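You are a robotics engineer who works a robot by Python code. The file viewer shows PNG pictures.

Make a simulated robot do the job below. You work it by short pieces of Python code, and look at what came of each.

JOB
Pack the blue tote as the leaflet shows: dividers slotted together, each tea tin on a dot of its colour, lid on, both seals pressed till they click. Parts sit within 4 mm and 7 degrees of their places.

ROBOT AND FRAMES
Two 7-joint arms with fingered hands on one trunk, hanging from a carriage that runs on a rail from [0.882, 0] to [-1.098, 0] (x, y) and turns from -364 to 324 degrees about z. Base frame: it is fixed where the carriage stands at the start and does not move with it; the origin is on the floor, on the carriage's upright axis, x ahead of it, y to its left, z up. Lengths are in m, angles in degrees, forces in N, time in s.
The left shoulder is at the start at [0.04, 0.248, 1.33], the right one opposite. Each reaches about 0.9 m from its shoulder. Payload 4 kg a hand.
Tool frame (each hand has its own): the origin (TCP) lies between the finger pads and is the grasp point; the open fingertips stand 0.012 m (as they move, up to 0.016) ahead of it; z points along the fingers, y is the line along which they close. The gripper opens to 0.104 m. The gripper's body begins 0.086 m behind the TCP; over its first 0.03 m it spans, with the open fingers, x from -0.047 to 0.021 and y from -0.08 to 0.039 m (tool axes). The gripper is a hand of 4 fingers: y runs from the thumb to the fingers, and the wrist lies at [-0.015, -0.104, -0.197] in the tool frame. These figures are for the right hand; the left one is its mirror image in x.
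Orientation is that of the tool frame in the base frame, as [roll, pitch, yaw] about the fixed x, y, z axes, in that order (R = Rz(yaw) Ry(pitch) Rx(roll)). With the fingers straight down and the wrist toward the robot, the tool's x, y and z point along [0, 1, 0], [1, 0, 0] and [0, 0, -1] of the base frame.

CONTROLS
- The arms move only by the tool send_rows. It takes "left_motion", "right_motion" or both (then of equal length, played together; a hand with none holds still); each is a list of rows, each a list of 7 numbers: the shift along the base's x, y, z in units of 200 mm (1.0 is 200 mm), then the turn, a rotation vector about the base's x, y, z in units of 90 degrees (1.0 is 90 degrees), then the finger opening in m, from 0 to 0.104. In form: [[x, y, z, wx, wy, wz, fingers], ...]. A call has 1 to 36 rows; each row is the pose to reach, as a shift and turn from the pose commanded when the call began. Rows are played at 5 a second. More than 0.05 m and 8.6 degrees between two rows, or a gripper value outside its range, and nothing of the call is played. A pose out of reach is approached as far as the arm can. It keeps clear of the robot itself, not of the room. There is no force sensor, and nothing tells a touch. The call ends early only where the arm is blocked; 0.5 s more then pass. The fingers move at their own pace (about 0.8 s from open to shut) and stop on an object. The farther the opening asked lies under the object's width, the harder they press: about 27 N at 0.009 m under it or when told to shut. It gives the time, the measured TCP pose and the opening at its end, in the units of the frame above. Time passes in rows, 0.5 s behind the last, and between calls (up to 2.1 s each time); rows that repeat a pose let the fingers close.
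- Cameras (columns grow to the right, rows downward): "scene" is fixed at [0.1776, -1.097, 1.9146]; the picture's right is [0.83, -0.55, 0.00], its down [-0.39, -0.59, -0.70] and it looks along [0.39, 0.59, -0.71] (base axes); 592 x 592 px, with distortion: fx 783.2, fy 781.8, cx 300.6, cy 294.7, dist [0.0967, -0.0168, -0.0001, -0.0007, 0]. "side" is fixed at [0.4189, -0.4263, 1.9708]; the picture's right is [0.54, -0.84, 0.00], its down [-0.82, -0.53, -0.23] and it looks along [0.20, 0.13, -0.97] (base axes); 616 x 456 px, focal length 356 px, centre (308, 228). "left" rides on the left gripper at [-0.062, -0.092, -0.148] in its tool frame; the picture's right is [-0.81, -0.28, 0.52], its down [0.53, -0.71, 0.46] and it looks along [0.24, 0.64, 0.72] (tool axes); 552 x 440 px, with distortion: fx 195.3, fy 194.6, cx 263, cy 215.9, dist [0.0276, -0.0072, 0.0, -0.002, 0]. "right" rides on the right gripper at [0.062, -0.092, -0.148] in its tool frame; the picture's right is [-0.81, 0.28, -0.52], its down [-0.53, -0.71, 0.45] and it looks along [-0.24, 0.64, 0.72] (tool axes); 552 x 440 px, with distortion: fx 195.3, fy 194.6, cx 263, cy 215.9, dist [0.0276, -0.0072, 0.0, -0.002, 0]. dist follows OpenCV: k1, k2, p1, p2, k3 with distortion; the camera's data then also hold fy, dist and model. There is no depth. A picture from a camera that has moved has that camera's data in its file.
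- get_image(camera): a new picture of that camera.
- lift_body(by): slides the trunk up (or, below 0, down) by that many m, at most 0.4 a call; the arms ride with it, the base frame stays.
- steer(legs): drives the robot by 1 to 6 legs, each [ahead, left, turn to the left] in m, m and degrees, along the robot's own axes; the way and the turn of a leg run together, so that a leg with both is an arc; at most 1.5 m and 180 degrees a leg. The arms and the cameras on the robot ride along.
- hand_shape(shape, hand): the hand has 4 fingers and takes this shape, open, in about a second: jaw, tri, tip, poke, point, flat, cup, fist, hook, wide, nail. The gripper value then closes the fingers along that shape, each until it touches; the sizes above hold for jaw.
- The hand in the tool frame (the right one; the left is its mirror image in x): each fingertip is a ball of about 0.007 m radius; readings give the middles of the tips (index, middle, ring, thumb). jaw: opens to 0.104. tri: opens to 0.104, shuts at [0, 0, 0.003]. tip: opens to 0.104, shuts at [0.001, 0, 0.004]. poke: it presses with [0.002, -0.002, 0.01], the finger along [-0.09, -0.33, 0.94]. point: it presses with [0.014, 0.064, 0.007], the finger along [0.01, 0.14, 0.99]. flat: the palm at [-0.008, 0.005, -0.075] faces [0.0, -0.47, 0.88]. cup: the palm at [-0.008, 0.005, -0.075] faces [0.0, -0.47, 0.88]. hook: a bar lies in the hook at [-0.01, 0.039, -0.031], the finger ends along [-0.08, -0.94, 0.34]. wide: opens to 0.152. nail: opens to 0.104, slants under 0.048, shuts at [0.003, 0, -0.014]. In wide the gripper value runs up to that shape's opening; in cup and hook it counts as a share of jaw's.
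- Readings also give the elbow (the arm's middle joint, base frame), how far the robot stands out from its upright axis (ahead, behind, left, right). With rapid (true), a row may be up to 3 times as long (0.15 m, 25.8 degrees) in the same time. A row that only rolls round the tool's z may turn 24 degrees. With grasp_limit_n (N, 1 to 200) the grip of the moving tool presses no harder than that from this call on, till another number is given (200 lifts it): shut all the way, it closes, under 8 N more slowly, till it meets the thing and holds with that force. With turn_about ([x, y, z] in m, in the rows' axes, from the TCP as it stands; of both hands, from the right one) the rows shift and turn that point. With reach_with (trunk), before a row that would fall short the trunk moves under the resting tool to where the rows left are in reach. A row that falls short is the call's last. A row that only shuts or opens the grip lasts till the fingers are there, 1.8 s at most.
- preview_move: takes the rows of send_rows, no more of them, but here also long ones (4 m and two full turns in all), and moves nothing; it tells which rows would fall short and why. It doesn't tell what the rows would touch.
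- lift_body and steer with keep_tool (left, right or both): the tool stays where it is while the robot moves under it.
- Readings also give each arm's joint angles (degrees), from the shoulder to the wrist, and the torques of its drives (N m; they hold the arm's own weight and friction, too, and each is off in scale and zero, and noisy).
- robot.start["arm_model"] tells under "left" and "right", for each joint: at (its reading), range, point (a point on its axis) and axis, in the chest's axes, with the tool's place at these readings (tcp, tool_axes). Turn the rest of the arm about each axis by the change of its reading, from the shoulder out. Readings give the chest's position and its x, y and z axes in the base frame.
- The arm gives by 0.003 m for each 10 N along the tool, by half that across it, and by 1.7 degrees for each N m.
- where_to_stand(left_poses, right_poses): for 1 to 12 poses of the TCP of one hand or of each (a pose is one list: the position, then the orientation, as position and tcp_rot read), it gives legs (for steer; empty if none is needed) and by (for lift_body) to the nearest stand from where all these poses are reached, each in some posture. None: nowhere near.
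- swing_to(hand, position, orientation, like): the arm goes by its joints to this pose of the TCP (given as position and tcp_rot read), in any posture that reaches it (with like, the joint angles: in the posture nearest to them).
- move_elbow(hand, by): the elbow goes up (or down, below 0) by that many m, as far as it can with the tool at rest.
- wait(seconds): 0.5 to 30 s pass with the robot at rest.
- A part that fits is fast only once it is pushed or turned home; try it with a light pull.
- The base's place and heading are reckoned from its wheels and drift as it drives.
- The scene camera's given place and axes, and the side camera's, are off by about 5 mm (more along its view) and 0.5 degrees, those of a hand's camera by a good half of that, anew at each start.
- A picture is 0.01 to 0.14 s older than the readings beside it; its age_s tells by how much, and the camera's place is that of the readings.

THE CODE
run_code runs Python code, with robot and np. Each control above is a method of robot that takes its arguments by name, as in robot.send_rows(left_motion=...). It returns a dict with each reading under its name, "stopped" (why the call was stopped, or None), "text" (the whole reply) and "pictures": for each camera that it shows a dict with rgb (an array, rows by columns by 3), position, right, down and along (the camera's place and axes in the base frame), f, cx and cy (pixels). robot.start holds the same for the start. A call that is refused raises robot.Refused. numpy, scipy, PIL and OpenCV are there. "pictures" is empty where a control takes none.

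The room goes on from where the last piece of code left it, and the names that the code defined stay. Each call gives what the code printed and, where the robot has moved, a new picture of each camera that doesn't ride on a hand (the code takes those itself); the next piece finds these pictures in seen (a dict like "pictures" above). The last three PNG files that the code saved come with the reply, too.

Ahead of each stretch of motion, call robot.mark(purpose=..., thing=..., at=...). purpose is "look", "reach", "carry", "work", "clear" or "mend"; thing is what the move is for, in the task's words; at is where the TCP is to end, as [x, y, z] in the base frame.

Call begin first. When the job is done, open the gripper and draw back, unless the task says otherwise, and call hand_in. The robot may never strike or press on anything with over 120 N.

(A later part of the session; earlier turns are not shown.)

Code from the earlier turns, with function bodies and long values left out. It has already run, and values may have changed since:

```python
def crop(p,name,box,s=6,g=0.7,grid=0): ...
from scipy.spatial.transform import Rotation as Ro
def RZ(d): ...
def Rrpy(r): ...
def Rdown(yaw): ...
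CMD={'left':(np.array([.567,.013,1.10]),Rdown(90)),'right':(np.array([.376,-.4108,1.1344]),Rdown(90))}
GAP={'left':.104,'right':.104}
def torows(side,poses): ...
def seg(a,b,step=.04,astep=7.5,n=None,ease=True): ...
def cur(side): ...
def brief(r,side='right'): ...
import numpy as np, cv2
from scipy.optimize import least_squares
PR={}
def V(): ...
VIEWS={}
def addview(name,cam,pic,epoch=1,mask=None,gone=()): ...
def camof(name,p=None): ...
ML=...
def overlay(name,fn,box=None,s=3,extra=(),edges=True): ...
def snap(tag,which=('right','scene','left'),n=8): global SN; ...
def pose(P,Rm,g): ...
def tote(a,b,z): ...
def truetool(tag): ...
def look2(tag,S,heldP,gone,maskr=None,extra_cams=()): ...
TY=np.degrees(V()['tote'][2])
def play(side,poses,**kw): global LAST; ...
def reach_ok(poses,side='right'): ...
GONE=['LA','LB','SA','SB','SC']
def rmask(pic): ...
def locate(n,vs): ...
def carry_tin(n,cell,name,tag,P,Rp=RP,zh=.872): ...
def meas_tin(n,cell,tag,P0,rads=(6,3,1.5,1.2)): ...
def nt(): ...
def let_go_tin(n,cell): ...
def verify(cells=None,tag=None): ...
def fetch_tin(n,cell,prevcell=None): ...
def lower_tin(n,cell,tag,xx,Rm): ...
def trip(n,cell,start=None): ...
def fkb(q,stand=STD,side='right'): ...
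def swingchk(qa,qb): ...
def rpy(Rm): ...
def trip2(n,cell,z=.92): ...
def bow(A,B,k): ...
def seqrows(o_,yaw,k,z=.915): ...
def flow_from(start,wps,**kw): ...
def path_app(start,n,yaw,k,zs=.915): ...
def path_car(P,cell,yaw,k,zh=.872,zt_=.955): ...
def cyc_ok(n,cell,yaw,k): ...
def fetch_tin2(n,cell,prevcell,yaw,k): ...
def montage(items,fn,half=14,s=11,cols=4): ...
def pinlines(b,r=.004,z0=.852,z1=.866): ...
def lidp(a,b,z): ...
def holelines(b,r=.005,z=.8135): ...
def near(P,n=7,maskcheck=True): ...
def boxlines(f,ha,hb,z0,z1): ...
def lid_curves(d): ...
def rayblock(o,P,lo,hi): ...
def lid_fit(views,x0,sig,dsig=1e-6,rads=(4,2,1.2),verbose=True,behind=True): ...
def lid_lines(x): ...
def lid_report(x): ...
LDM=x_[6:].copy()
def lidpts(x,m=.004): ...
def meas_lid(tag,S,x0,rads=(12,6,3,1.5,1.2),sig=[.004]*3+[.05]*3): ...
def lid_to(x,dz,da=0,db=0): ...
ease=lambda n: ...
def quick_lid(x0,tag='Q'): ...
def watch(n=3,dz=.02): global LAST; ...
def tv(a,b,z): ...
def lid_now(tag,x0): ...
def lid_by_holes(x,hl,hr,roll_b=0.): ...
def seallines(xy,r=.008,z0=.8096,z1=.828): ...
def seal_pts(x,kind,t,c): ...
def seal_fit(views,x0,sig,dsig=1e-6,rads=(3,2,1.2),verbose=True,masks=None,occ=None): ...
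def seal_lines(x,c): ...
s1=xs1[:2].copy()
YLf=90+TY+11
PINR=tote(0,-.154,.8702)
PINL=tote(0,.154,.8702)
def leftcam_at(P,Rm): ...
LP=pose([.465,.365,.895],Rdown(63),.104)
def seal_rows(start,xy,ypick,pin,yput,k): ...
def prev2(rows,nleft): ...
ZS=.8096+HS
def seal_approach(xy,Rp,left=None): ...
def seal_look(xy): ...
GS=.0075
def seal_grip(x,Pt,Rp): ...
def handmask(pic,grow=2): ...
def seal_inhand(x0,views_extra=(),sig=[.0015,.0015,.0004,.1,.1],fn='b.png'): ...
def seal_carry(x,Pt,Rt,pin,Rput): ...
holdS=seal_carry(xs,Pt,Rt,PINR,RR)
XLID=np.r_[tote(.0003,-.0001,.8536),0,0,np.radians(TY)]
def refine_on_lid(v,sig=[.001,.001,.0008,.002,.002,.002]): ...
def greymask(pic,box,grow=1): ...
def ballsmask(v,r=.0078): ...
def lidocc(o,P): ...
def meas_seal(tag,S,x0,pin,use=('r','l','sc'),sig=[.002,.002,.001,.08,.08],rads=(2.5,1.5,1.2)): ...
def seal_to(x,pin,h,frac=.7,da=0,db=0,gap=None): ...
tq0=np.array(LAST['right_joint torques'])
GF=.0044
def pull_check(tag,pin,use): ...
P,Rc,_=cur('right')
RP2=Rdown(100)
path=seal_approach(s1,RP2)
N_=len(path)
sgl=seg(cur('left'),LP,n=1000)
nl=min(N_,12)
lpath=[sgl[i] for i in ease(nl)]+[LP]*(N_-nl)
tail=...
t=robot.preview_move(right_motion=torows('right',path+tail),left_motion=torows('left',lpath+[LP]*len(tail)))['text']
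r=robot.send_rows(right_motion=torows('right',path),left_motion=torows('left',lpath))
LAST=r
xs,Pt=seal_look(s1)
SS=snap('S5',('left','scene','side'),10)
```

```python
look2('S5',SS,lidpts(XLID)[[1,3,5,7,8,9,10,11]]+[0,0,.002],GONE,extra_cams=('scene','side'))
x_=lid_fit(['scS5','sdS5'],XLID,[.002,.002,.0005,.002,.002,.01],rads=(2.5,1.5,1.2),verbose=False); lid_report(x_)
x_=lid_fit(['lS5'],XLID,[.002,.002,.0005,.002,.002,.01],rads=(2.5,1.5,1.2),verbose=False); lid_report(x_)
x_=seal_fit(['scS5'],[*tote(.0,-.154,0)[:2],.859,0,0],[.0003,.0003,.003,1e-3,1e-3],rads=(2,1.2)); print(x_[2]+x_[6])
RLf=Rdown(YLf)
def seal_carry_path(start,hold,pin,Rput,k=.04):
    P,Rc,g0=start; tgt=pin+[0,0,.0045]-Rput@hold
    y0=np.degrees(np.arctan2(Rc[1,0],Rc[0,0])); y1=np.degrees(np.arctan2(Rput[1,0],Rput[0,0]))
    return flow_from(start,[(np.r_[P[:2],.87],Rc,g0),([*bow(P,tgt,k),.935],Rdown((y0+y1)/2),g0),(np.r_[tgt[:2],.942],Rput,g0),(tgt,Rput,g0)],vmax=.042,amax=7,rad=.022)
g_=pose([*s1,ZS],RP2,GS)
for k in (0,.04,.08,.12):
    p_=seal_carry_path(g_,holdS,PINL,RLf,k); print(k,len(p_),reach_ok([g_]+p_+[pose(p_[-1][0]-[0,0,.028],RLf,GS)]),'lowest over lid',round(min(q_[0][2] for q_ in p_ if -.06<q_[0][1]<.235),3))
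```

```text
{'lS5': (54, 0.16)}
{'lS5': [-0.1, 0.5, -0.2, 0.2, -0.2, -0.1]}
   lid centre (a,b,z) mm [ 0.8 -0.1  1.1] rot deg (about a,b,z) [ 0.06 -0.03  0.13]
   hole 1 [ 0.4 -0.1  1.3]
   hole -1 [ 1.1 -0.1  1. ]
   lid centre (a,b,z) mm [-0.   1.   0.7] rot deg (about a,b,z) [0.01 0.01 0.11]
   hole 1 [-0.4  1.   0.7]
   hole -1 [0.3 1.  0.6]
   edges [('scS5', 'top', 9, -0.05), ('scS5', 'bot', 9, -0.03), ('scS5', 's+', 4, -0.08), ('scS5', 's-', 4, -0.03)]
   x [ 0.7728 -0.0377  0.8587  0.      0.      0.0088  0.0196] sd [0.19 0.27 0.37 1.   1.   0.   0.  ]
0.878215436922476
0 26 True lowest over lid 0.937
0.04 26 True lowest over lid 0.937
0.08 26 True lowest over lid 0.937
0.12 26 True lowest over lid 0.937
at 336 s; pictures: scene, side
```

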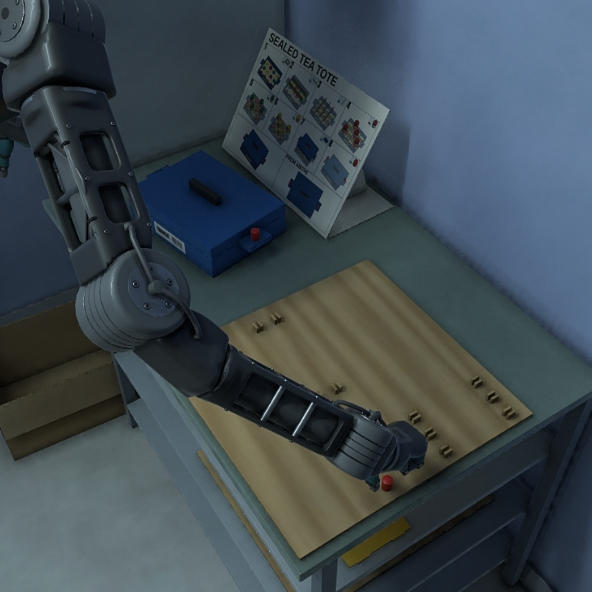

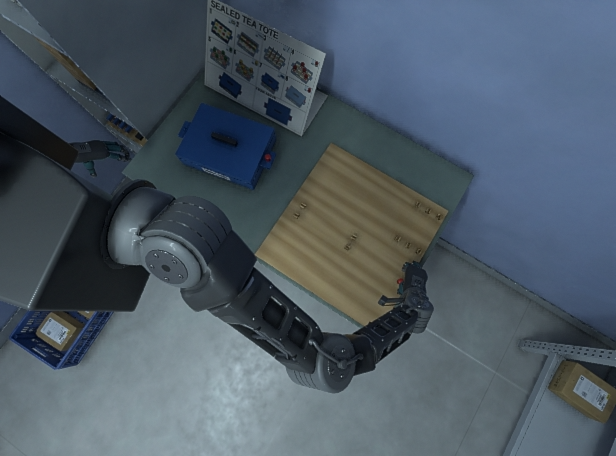

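```python
xs,Pt,Rt=seal_grip(xs,Pt,RP2)
hold2=Rt.T@(xs[:3]-Pt); assert np.linalg.norm(hold2-[0,0,.0165])<.003 and np.linalg.norm(xs[3:5])<.15
hold2=np.array([.0004,-.0002,.016])
path=seal_carry_path(cur('right'),hold2,PINL,RLf,.04); assert reach_ok(path+[pose(path[-1][0]-[0,0,.028],RLf,GS)])
robot.mark(purpose='carry',thing='seal',at=list(map(float,path[-1][0]-[0,0,.016])))
play('right',path); print(LAST['right_fingertips'])
SS=snap('S6',('right','left','scene','side'),8)
crop(SS['right'],'b.png',(100,120,400,400),4,grid=20); crop(SS['left'],'c.png',(160,40,360,220),5,grid=10)
xs=meas_seal('S6',SS,np.r_[PINL+[0,0,.0045],0,0],PINL,use=('r','l'))
```

```text
t 337.5 stopped None | right [0.6612, -0.6182, 0.8254] [-179.7, 0.1, 99.8] gap 0.0281 q [-29.6, 42.6, 15.1, 47.6, -56.3, 33.7, 89.2] chest [0.3058, 0.0007, 1.4828]
   err mm [-1.5  0.6  0.7] deg [-0.15  0.28 -0.2 ]
{'r102': (38, 0.08)}
{'r102': [0.2, -0.8, -0.3, 0.6, 0.1, 0.8]}
   edges [('r102', 'top', 10, -0.27), ('r102', 'bot', 15, -0.08), ('r102', 's+', 7, 0.34), ('r102', 's-', 8, 0.33)]
   x [ 0.6644 -0.6188  0.8096 -0.      0.      0.0088  0.0196] sd [0.15 0.09 0.19 0.1  0.1  0.   0.  ]
   seal in tool [ 0.3  1.8 16. ] [[0.0091, 0.0195, 0.004], [-0.009, 0.0194, 0.0034], [-0.0244, -0.0075, -0.0548], [0.0008, -0.0214, 0.0032]]
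t 338.8 stopped None | right [0.6615, -0.6185, 0.8258] [-179.7, 0.1, 99.8] gap 0.013 q [-29.6, 42.7, 15.1, 47.7, -56.3, 33.7, 89.3] chest [0.3059, 0.0007, 1.4828]
   err mm [-1.2  0.3  1.1] deg [-0.15  0.28 -0.2 ]
[[0.0086, 0.0139, 0.0039], [-0.0087, 0.012, 0.0041], [-0.0254, -0.0067, -0.0591], [-0.0001, -0.012, 0.0014]]
{'r103': (38, 0.08)}
{'r103': [0.3, -0.9, -0.4, 0.7, 0.1, 0.8]}
   edges [('r103', 'top', 5, -0.1), ('r103', 'bot', 9, -0.02), ('r103', 's-', 7, 0.01)]
   x [ 0.6643 -0.6187  0.8097 -0.0085  0.1286  0.0088  0.0196] sd [ 0.41  0.18  0.39 21.94 43.37  0.    0.  ]
   bottom in tool [ 0.8  1.5 16.2] axis in tool [-0.017  0.125 -0.992]
t 345.2 stopped None | right [0.711, 0.2627, 0.8888] [-179.8, 0.1, 112.7] gap 0.0133 q [30.6, -8.4, -76.2, 54.9, -8.1, -57.5, 73.9] chest [0.3069, 0.0014, 1.4841]
   err mm [ 0.1 -1.1 -1.9] deg [-0.17  0.15  0.07]
[[0.0094, 0.013, 0.0038], [-0.0096, 0.0114, 0.0033], [-0.025, -0.0059, -0.0651], [0.0008, -0.0131, 0.0023]]
{'rS6': (4, 0.18), 'lS6': (53, 0.15)}
{'rS6': [-0.7, -0.4, 0.0, 0.1, -0.2, 0.2], 'lS6': [-0.1, 0.5, -0.2, 0.2, -0.1, -0.1]}
    rS6 lid seen off by [ 0.   1.7 -0.1] [-0.01 -0.   -0.  ]
   edges [('rS6', 'top', 10, -0.2), ('rS6', 'bot', 7, -0.1), ('rS6', 's-', 3, 0.09), ('lS6', 'top', 5, -0.59), ('lS6', 'bot', 7, -0.55), ('lS6', 's-', 4, -1.2)]
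   x [0.7117 0.2638 0.8739 0.0185 0.0103 0.0088 0.0196] sd [ 0.4   0.17  0.33 17.38 29.28  0.    0.  ]
   bottom from pin axis (a,b), over ear mm [ 1.1 -0.5 16.3] top [ 1.2 -0.9 35.9] lean (a,b) deg [ 0.4 -1.2] in tool [ 1.8  2.3 15.2]
at 345 s; pictures: scene, side, c.png, t.png, a.png
```

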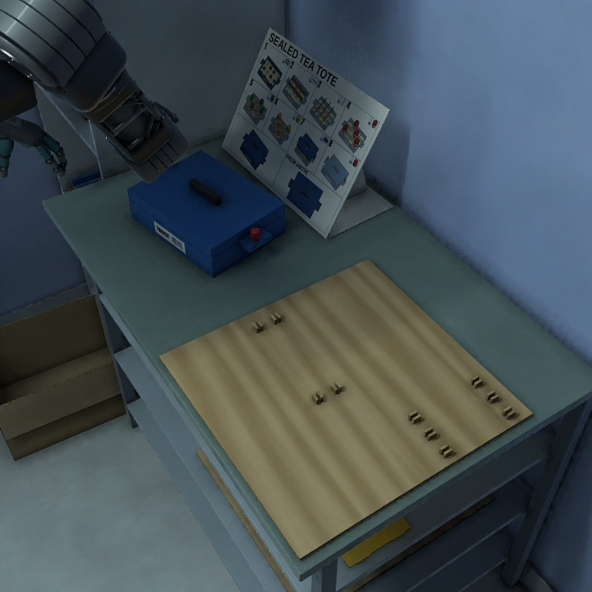

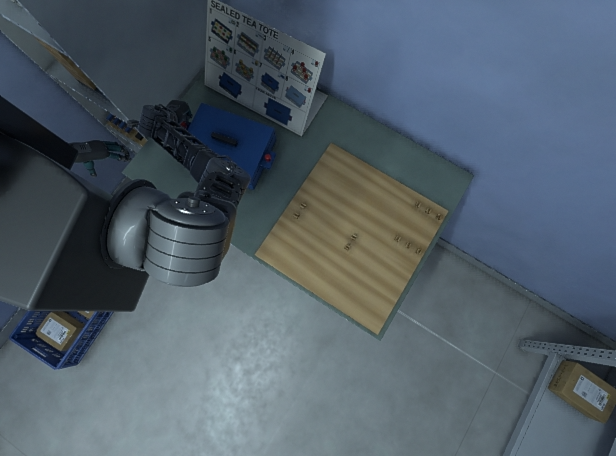

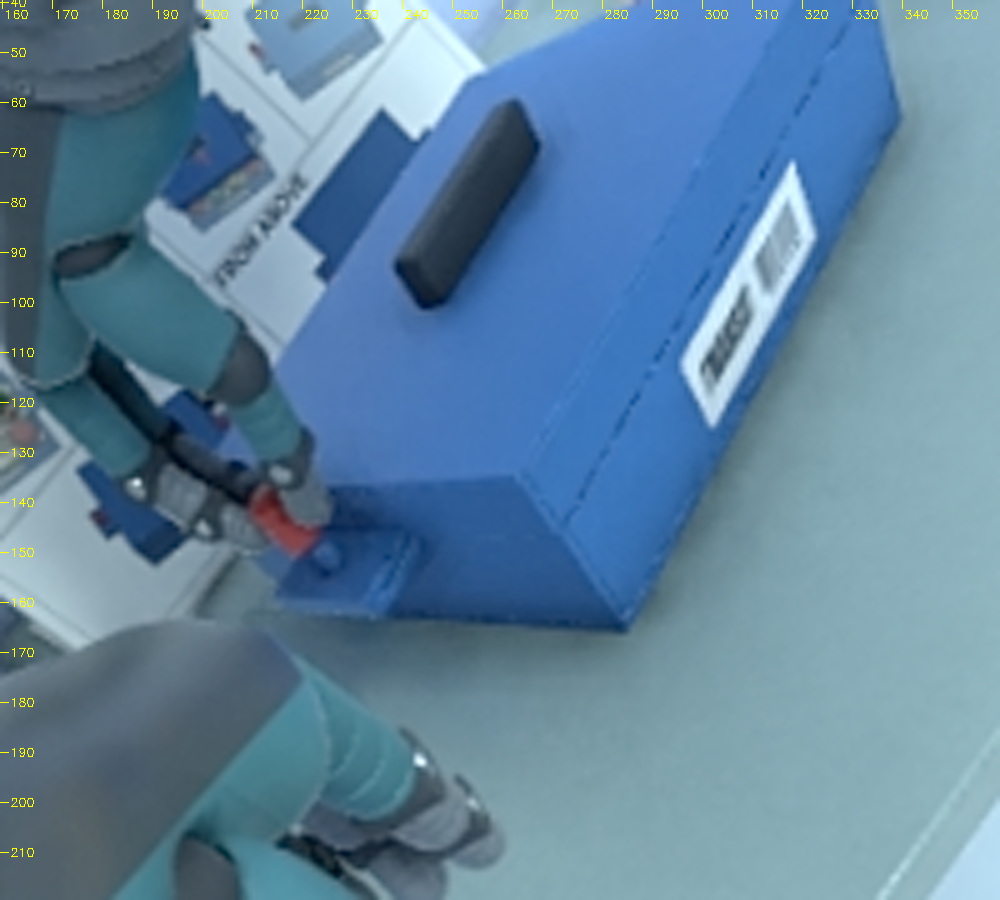

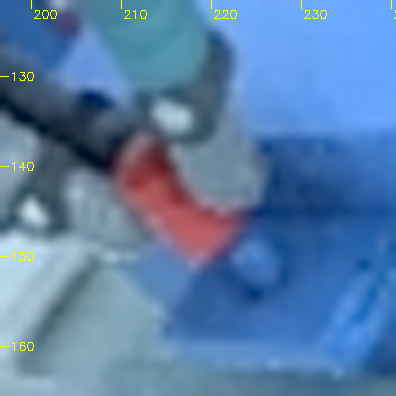

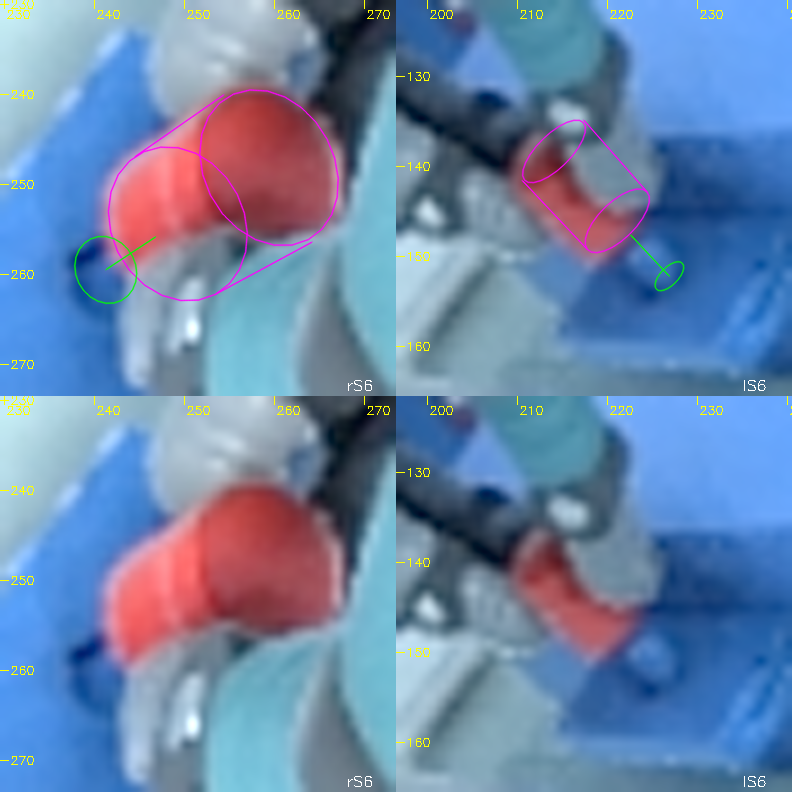

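```python
XL14=np.r_[XLID,LDM]
overlay('rS6','a.png',(170,170,330,400),5,extra=lid_lines(XL14)+[(l_,(0,255,0)) for l_ in pinlines(.154,z0=.8584,z1=.8702)],edges=False)
overlay('lS6','b.png',(180,100,300,180),10,extra=lid_lines(XL14)+[(l_,(0,255,0)) for l_ in pinlines(.154,z0=.8584,z1=.8702)],edges=False)
x_=lid_fit(['rS6'],XLID,[.002,.002,.0005,.002,.002,.002],rads=(4,2.5,1.2)); lid_report(x_)
x_=lid_fit(['lS6'],XLID,[.002,.002,.0005,.002,.002,.002],rads=(3,1.5,1.2)); lid_report(x_)
```

```text
edges [('rS6', 12, 10, 0.03)]
   sd [1.96 0.44 0.5  2.   2.   1.96] dims [102.7 135.7  25.9  29.3 169.    4.8 154.    4.5]
   lid centre (a,b,z) mm [ 0.3 -0.   0.9] rot deg (about a,b,z) [-0. -0. -0.]
   hole 1 [ 0.3 -0.   0.9]
   hole -1 [ 0.3 -0.   0.9]
   edges [('lS6', 0, 9, -0.06), ('lS6', 6, 2, 0.59), ('lS6', 13, 20, 0.0)]
   sd [1.19 0.95 0.37 1.61 1.44 1.87] dims [102.7 135.7  25.9  29.3 169.    4.8 154.    4.5]
   lid centre (a,b,z) mm [-0.   1.3  0.7] rot deg (about a,b,z) [-0.   -0.    0.02]
   hole 1 [-0.1  1.3  0.7]
   hole -1 [0.  1.3 0.7]
at 345 s; pictures: a.png, b.png
```

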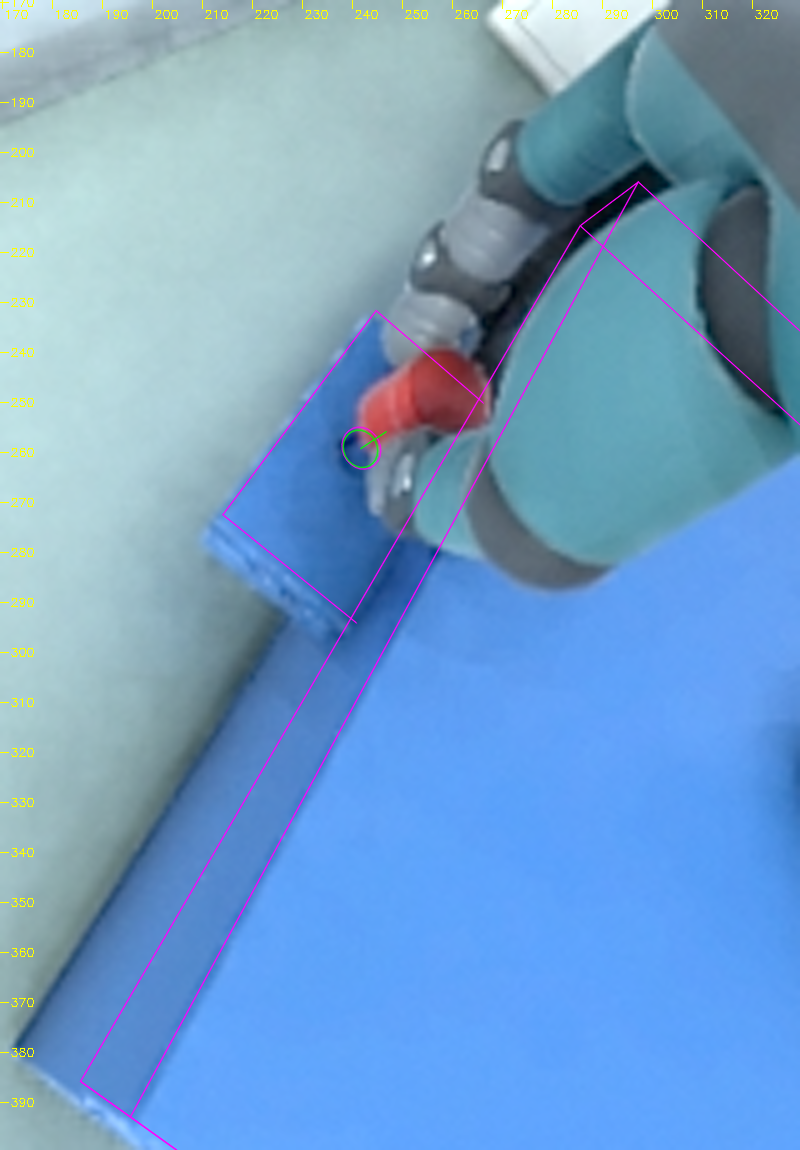

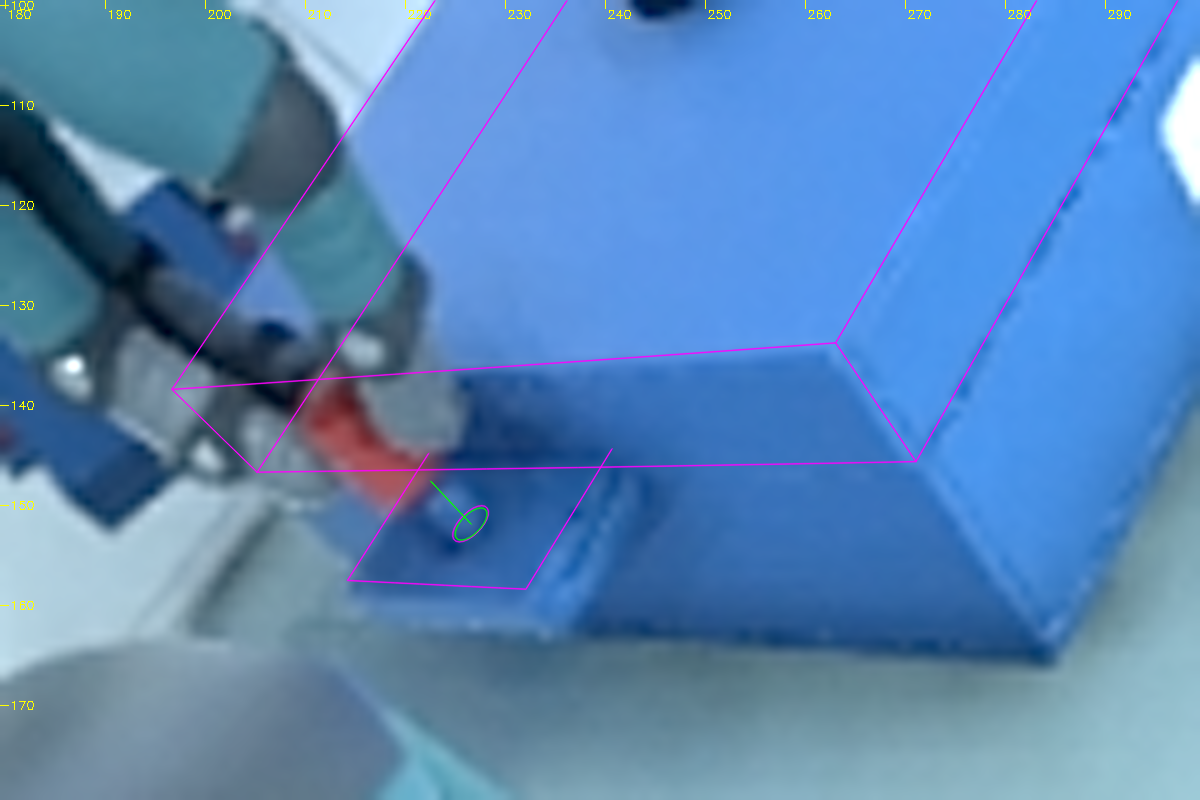

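```python
crop(SS['right'],'a.png',(228,246,256,274),32,g=.9,grid=2); crop(SS['left'],'b.png',(212,138,236,162),36,g=.9,grid=2); crop({'rgb':VIEWS['rS1']['C'].rgb},'c.png',(228,248,256,276),24,g=.6,grid=2)
for v,sb in (('rS6',1),('lS6',1),('rS1',-1)):
    print(v,np.round(camof(v).proj(np.array([tote(0,sb*.154,z) for z in (.8576,.8584,.8667,.8702)])),2).tolist())
```

```text
rS6 [[241.28, 259.45], [241.62, 259.23], [245.21, 256.86], [246.79, 255.82]]
lS6 [[226.87, 152.19], [226.6, 151.9], [223.79, 148.91], [222.58, 147.62]]
rS1 [[241.3, 262.16], [241.63, 261.95], [245.18, 259.66], [246.74, 258.66]]
at 345 s; pictures: a.png, b.png, c.png
```

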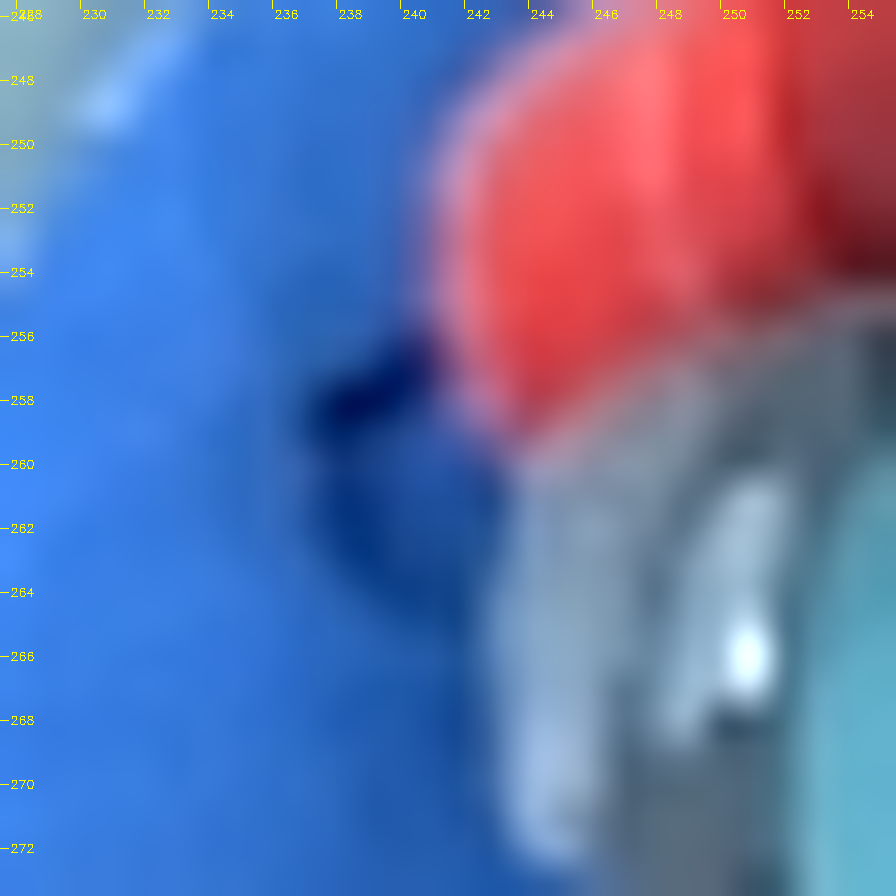

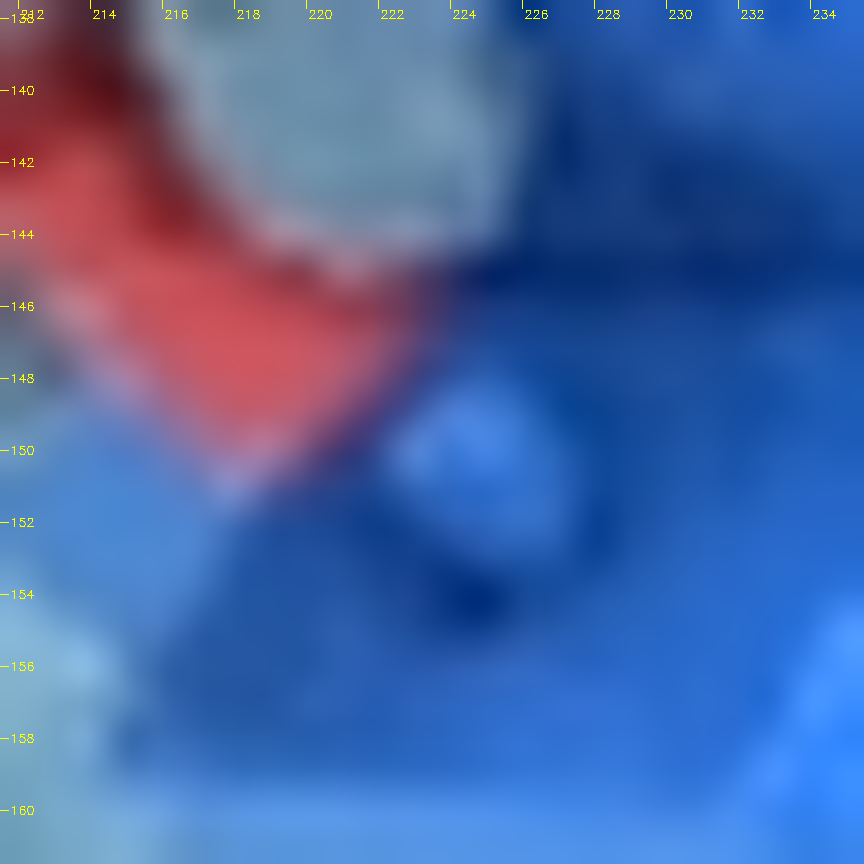

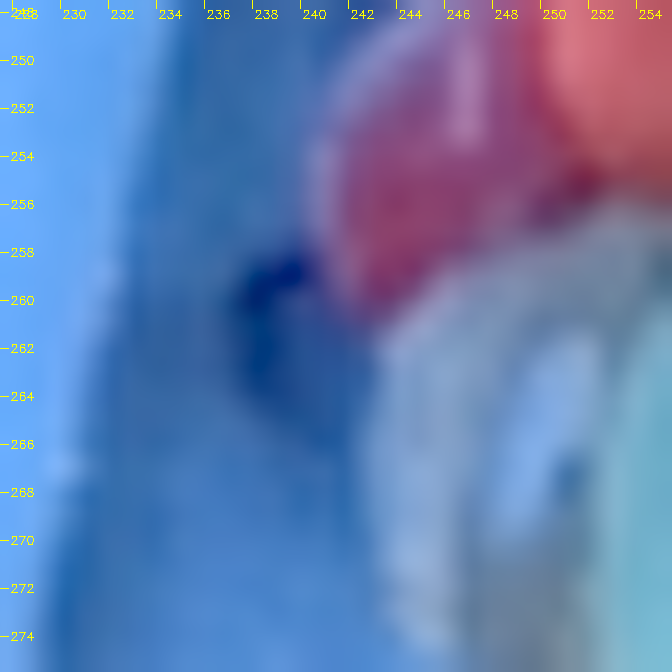

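```python
def anchor(v,P,uv):
    n0=PR['n_'+v]['v'].copy()
    def f(d):
        PR['n_'+v]['v']=n0+np.r_[d,0,0,0]; return np.r_[(camof(v).proj(np.array([P]))[0]-uv)*10,d*1000*.3]
    d=least_squares(f,np.zeros(3),x_scale=.001).x; f(d); print(v,np.round(d*1000,1))
anchor('rS6',tote(0,.154,.8576),[241.3,260.8]); anchor('lS6',tote(0,.154,.8576),[226.3,152.75])
vs=['rS6','lS6']; xs=seal_fit(vs,np.r_[PINL+[0,0,.004],0,0],[.002,.002,.001,.08,.08],rads=(2.5,1.5,1.2),masks={v:ballsmask(v) for v in vs})
Rm=Ro.from_rotvec([xs[3],xs[4],0]).as_matrix(); Rz_=RZ(TY).T
print(np.round(Rz_@(xs[:3]-np.r_[PINL[:2],.8576])*1000,1),np.round(Rz_@(xs[:3]+Rm@[0,0,.0196]-np.r_[PINL[:2],.8576])*1000,1),np.degrees(Rz_@Rm[:,2])[:2])
montage([(v,xs[:3]+[0,0,.006],seal_lines(xs,camof(v))+[(l_,(0,255,0)) for l_ in pinlines(.154,z0=.8576,z1=.8702)]) for v in vs],'a.png',half=20,s=14,cols=2)
```

```text
rS6 [-0.1 -1.4  0.3]
lS6 [ 1.1 -1.1 -0.1]
   edges [('rS6', 'top', 13, -0.16), ('rS6', 'bot', 9, -0.04), ('rS6', 's-', 2, -0.25), ('lS6', 'top', 7, -0.02), ('lS6', 'bot', 8, -0.6), ('lS6', 's-', 5, 0.1)]
   x [0.712  0.2646 0.874  0.0226 0.0677 0.0088 0.0196] sd [ 0.37  0.17  0.29 16.13 28.75  0.    0.  ]
[ 1.5  0.2 16.4] [ 2.7 -0.5 36. ] [ 3.5359 -2.0512]
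at 345 s; pictures: t.png, a.png
```

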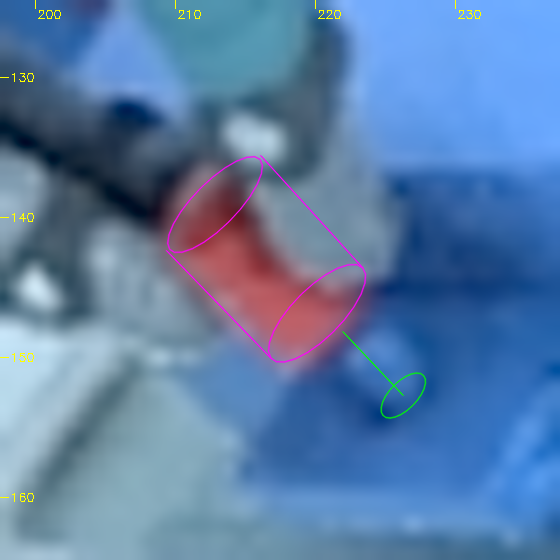

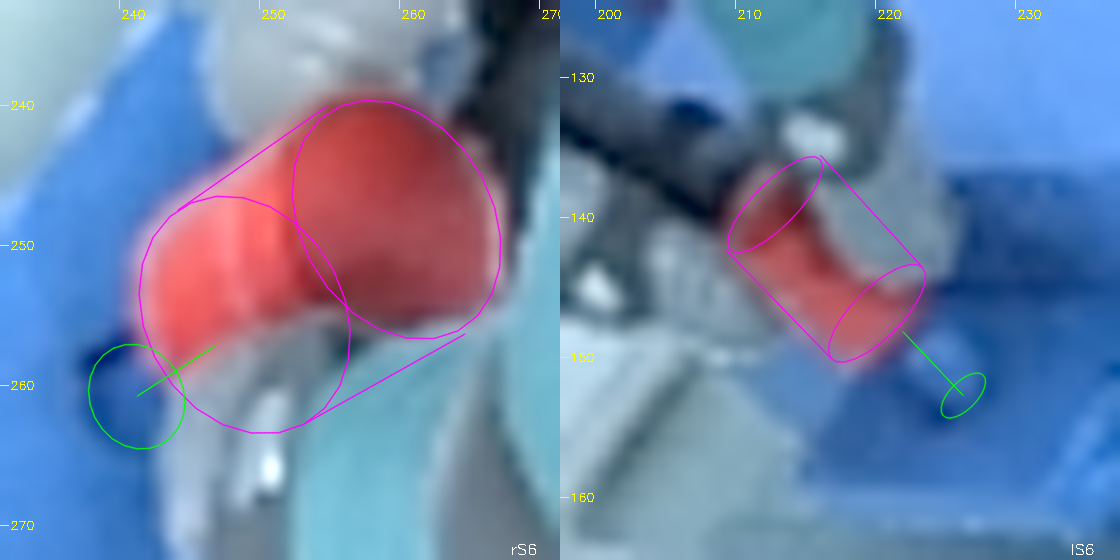

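```python
w1=seal_to(xs,PINL,.0155); w2=seal_to(xs,PINL,.0045,da=-.2)
path=[seg(cur('right'),w1,n=1000)[i] for i in (300,750,999)]+[seg(w1,w2,n=1000)[i] for i in (140,340,580,790,940,999)]
assert reach_ok(path+[pose(w2[0]-[0,0,.016],w2[1],GS)])
play('right',path); print(LAST['right_fingertips'])
def meas_sealL(tag,h,rads=(4,2.5,1.5,1.2),sxy=.002):
    S=snap(tag,('right','left'),8)
    for v,cam in (('r'+tag,'right'),('l'+tag,'left')):
        addview(v,cam,S[cam],1,None,gone=GONE); VIEWS[v]['hand']=rmask(S['right']) if cam=='right' else ML
    PR['n_l'+tag]['v']=PR['n_lS6']['v'].copy(); PR['n_r'+tag]['v']=PR['n_rS6']['v'].copy()
    vs=['r'+tag,'l'+tag]; x=seal_fit(vs,np.r_[PINL[:2],.8576+h,0,0],[sxy,sxy,.004,.05,.05],rads=rads,masks={v:ballsmask(v) for v in vs})
    Rm=Ro.from_rotvec([x[3],x[4],0]).as_matrix(); Rz_=RZ(TY).T; Pt,Rt=truetool('r'+tag)
    print('   bottom',np.round(Rz_@(x[:3]-np.r_[PINL[:2],.8576])*1000,1),'top',np.round(Rz_@(x[:3]+Rm@[0,0,.0196]-np.r_[PINL[:2],.8576])*1000,1),'lean',np.round(np.degrees(Rz_@Rm[:,2])[:2],1),'in tool',np.round(Rt.T@(x[:3]-Pt)*1000,1))
    montage([(v,np.r_[PINL[:2],.868],seal_lines(x,camof(v))+[(l_,(0,255,0)) for l_ in pinlines(.154,z0=.8576,z1=.8702)]) for v in vs]+[(v,np.r_[PINL[:2],.868],[]) for v in vs],'a.png',half=20,s=11,cols=2); return x
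xs=meas_sealL('S7',.0045)
```

```text
t 347.2 stopped None | right [0.7088, 0.2628, 0.8776] [177.9, 1.9, 112.6] gap 0.0127 q [34.1, -9.4, -85.3, 51.5, -6.2, -57.3, 81.3] chest [0.3069, 0.0014, 1.4842]
   err mm [ 0.3 -0.7 -1.1] deg [-0.04  0.05  0.  ]
[[0.0094, 0.013, 0.0038], [-0.0096, 0.0105, 0.0038], [-0.025, -0.0059, -0.0651], [0.0001, -0.0124, 0.0024]]
   edges [('rS7', 'top', 11, -0.22), ('rS7', 'bot', 9, -0.08), ('rS7', 's-', 2, -0.22), ('lS7', 'top', 8, 0.19), ('lS7', 'bot', 6, -0.35), ('lS7', 's-', 5, 0.72)]
   x [0.71   0.265  0.8632 0.0111 0.0364 0.0088 0.0196] sd [ 0.37  0.17  0.33 16.25 27.76  0.    0.  ]
   bottom [-0.3  1.   5.6] top [ 0.3  0.6 25.2] lean [ 1.9 -1. ] in tool [ 1.4  1.2 15.3]
at 347 s; pictures: scene, side, t.png, a.png
```

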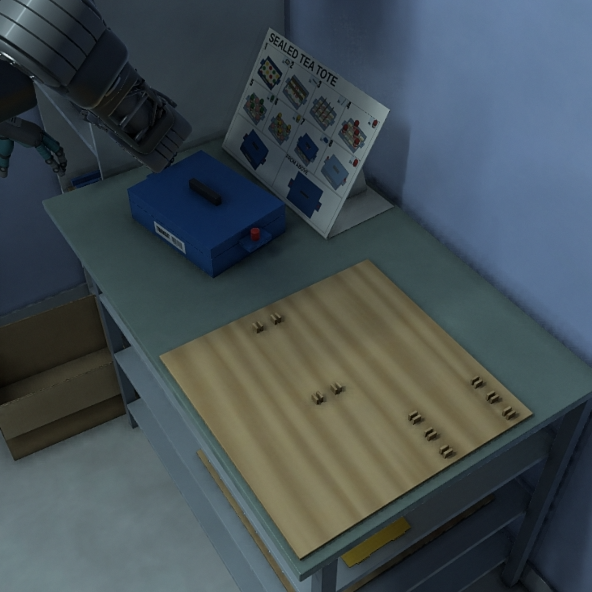

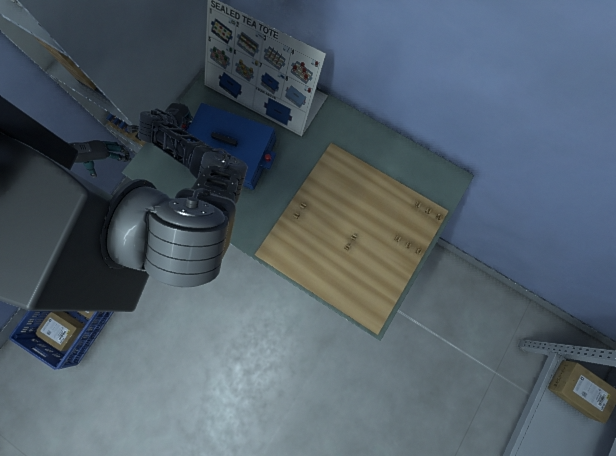

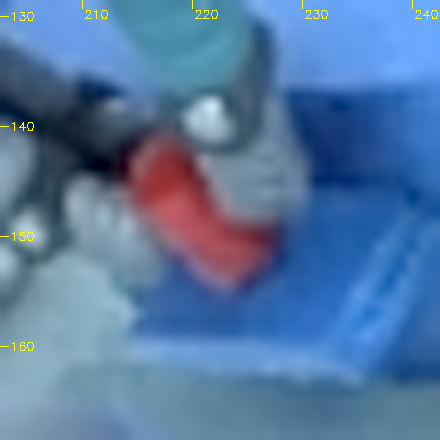

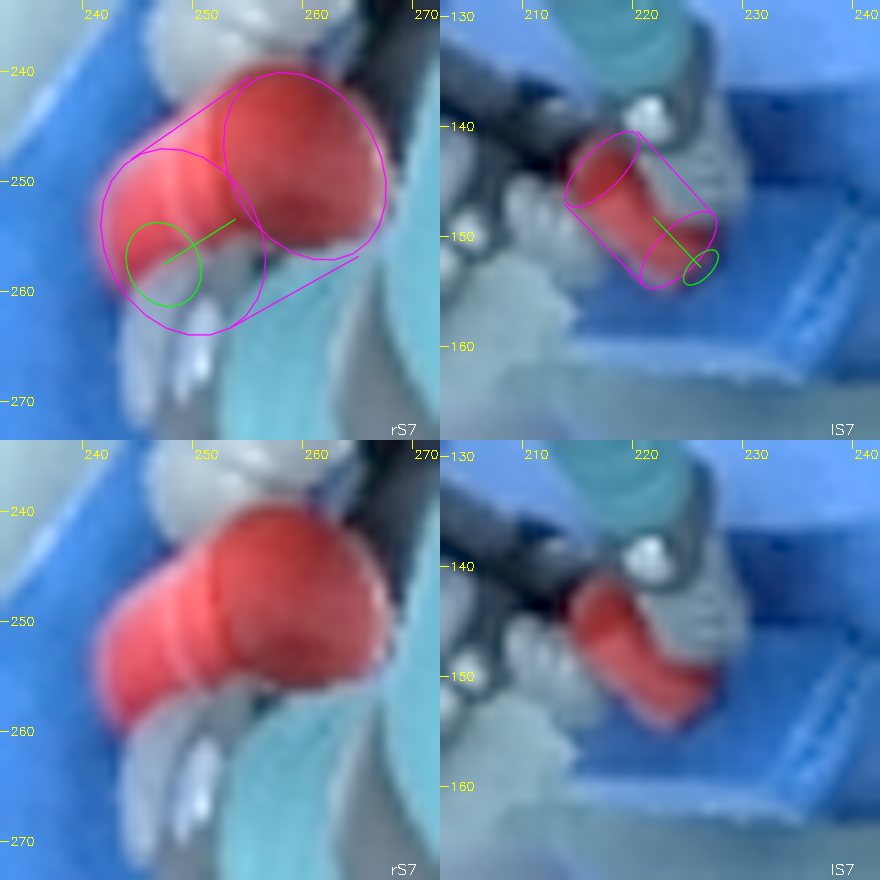

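```python
P,Rc,_=cur('right'); tq0=np.array(LAST['right_joint torques'])
robot.mark(purpose='work',thing='seal',at=list(map(float,P-[0,0,.0055])))
path=[pose(P,Rc,GF)]+[pose(P-[0,0,d_*1e-3],Rc,GF) for d_ in (1.5,3.5,6,8.5,11,13,14.5,15,15)]
r=play('right',path,grasp_limit_n=200); print(r['right_fingertips'],np.array(r['right_joint torques'])-tq0)
xs=meas_sealL('S8',.0015,sxy=.0006)
```

```text
t 349.9 stopped None | right [0.7099, 0.2637, 0.8695] [177.8, 1.9, 112.8] gap 0.0095 q [33.7, -10.9, -85.3, 48.0, -7.3, -55.3, 82.0] chest [0.3072, 0.001, 1.4843]
   err mm [1.4 0.2 5.8] deg [ 0.   -0.05  0.2 ]
[[0.0094, 0.0106, 0.0033], [-0.0081, 0.0091, 0.0034], [-0.025, -0.0041, -0.0656], [0.0, -0.0127, 0.0034]] [-4.24  2.88 -1.44 -2.49  1.16  0.76 -0.02]
   edges [('rS8', 'top', 11, -0.17), ('rS8', 'bot', 8, -0.05), ('lS8', 'top', 4, 0.38), ('lS8', 'bot', 5, -0.34)]
   x [ 0.7112  0.2647  0.8584 -0.083   0.091   0.0088  0.0196] sd [ 0.38  0.22  0.4  17.06 33.77  0.    0.  ]
   bottom [0.7 0.5 0.8] top [ 2.8  1.7 20.2] lean [6.1 3.6] in tool [ 0.2  0.4 13.1]
at 350 s; pictures: scene, side, t.png, a.png
```

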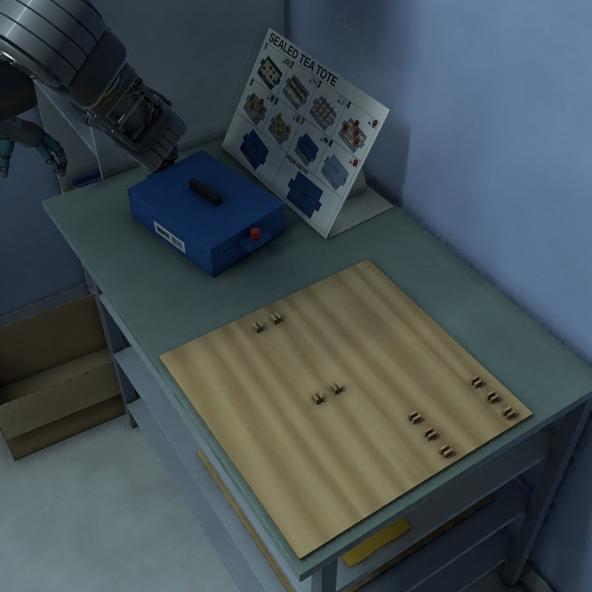

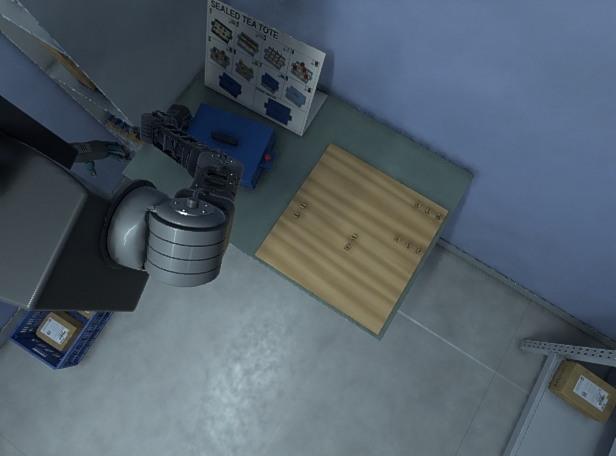

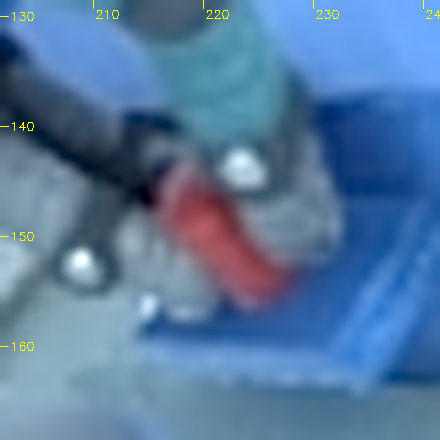

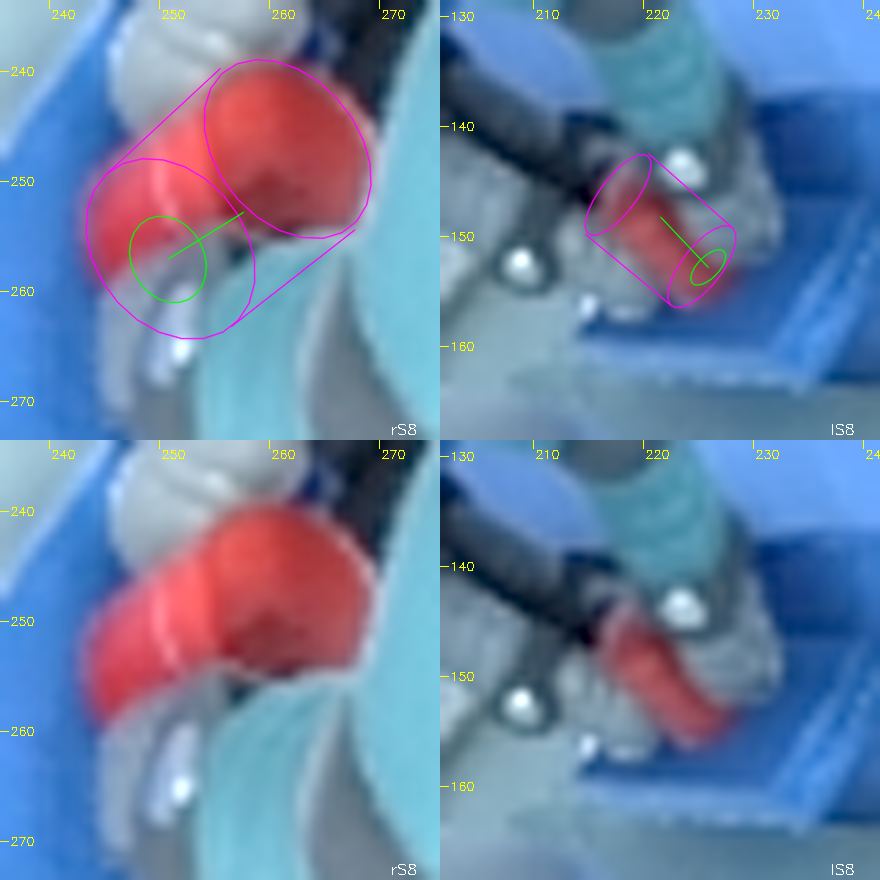

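```python
P,Rc,g_=cur('right'); e=LAST['right_position'][2]-P[2]; Pn=P+[0,0,e+.001]
play('right',[pose(P+[0,0,e*.5],Rc,g_),pose(Pn,Rc,g_)])
xa=meas_sealL('S9a',.001,sxy=.0006)
play('right',[pose(Pn+[0,0,d_*1e-3],Rc,g_) for d_ in (0,1.2,2.6,4,5)],grasp_limit_n=2); print(LAST['right_fingertips'])
xb=meas_sealL('S9b',.003,sxy=.0006)
```

```text
t 350.7 stopped None | right [0.7085, 0.2636, 0.8713] [177.8, 2.0, 112.6] gap 0.0095 q [33.7, -10.6, -85.2, 48.7, -7.2, -55.8, 81.8] chest [0.3069, 0.0013, 1.4841]
   err mm [0.  0.1 0.8] deg [-0.09 -0.08  0.  ]
   edges [('rS9a', 'top', 12, -0.01), ('rS9a', 'bot', 7, -0.02), ('lS9a', 'top', 5, 0.3), ('lS9a', 'bot', 6, -0.05)]
   x [ 0.711   0.2645  0.8585 -0.0575  0.044   0.0088  0.0196] sd [ 0.38  0.21  0.38 17.99 30.1   0.    0.  ]
   bottom [0.5 0.3 0.9] top [ 1.6  1.3 20.5] lean [3.1 2.7] in tool [ 0.6  0.8 12.5]
t 352.2 stopped None | right [0.7088, 0.2635, 0.8733] [178.1, 2.0, 112.7] gap 0.0103 q [33.7, -10.2, -85.0, 49.5, -6.9, -56.2, 81.4] chest [0.3068, 0.0013, 1.4842]
   err mm [ 0.3  0.  -2.2] deg [-0.21  0.19  0.09]
[[0.0088, 0.0132, 0.0035], [-0.0089, 0.0114, 0.0042], [-0.0258, -0.0065, -0.0612], [-0.0007, -0.0137, 0.0028]]
   edges [('rS9b', 'top', 12, -0.17), ('rS9b', 'bot', 9, -0.1), ('rS9b', 's-', 2, -0.2), ('lS9b', 'top', 5, 0.2), ('lS9b', 'bot', 6, -0.6)]
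   x [ 0.7108  0.265   0.8589 -0.008   0.0827  0.0088  0.0196] sd [ 0.37  0.18  0.39 17.06 31.54  0.    0.  ]
   bottom [0.4 0.9 1.3] top [ 2.   0.7 20.8] lean [ 4.7 -0.5] in tool [ 1.2  0.7 14.4]
at 352 s; pictures: scene, side, t.png, a.png
```

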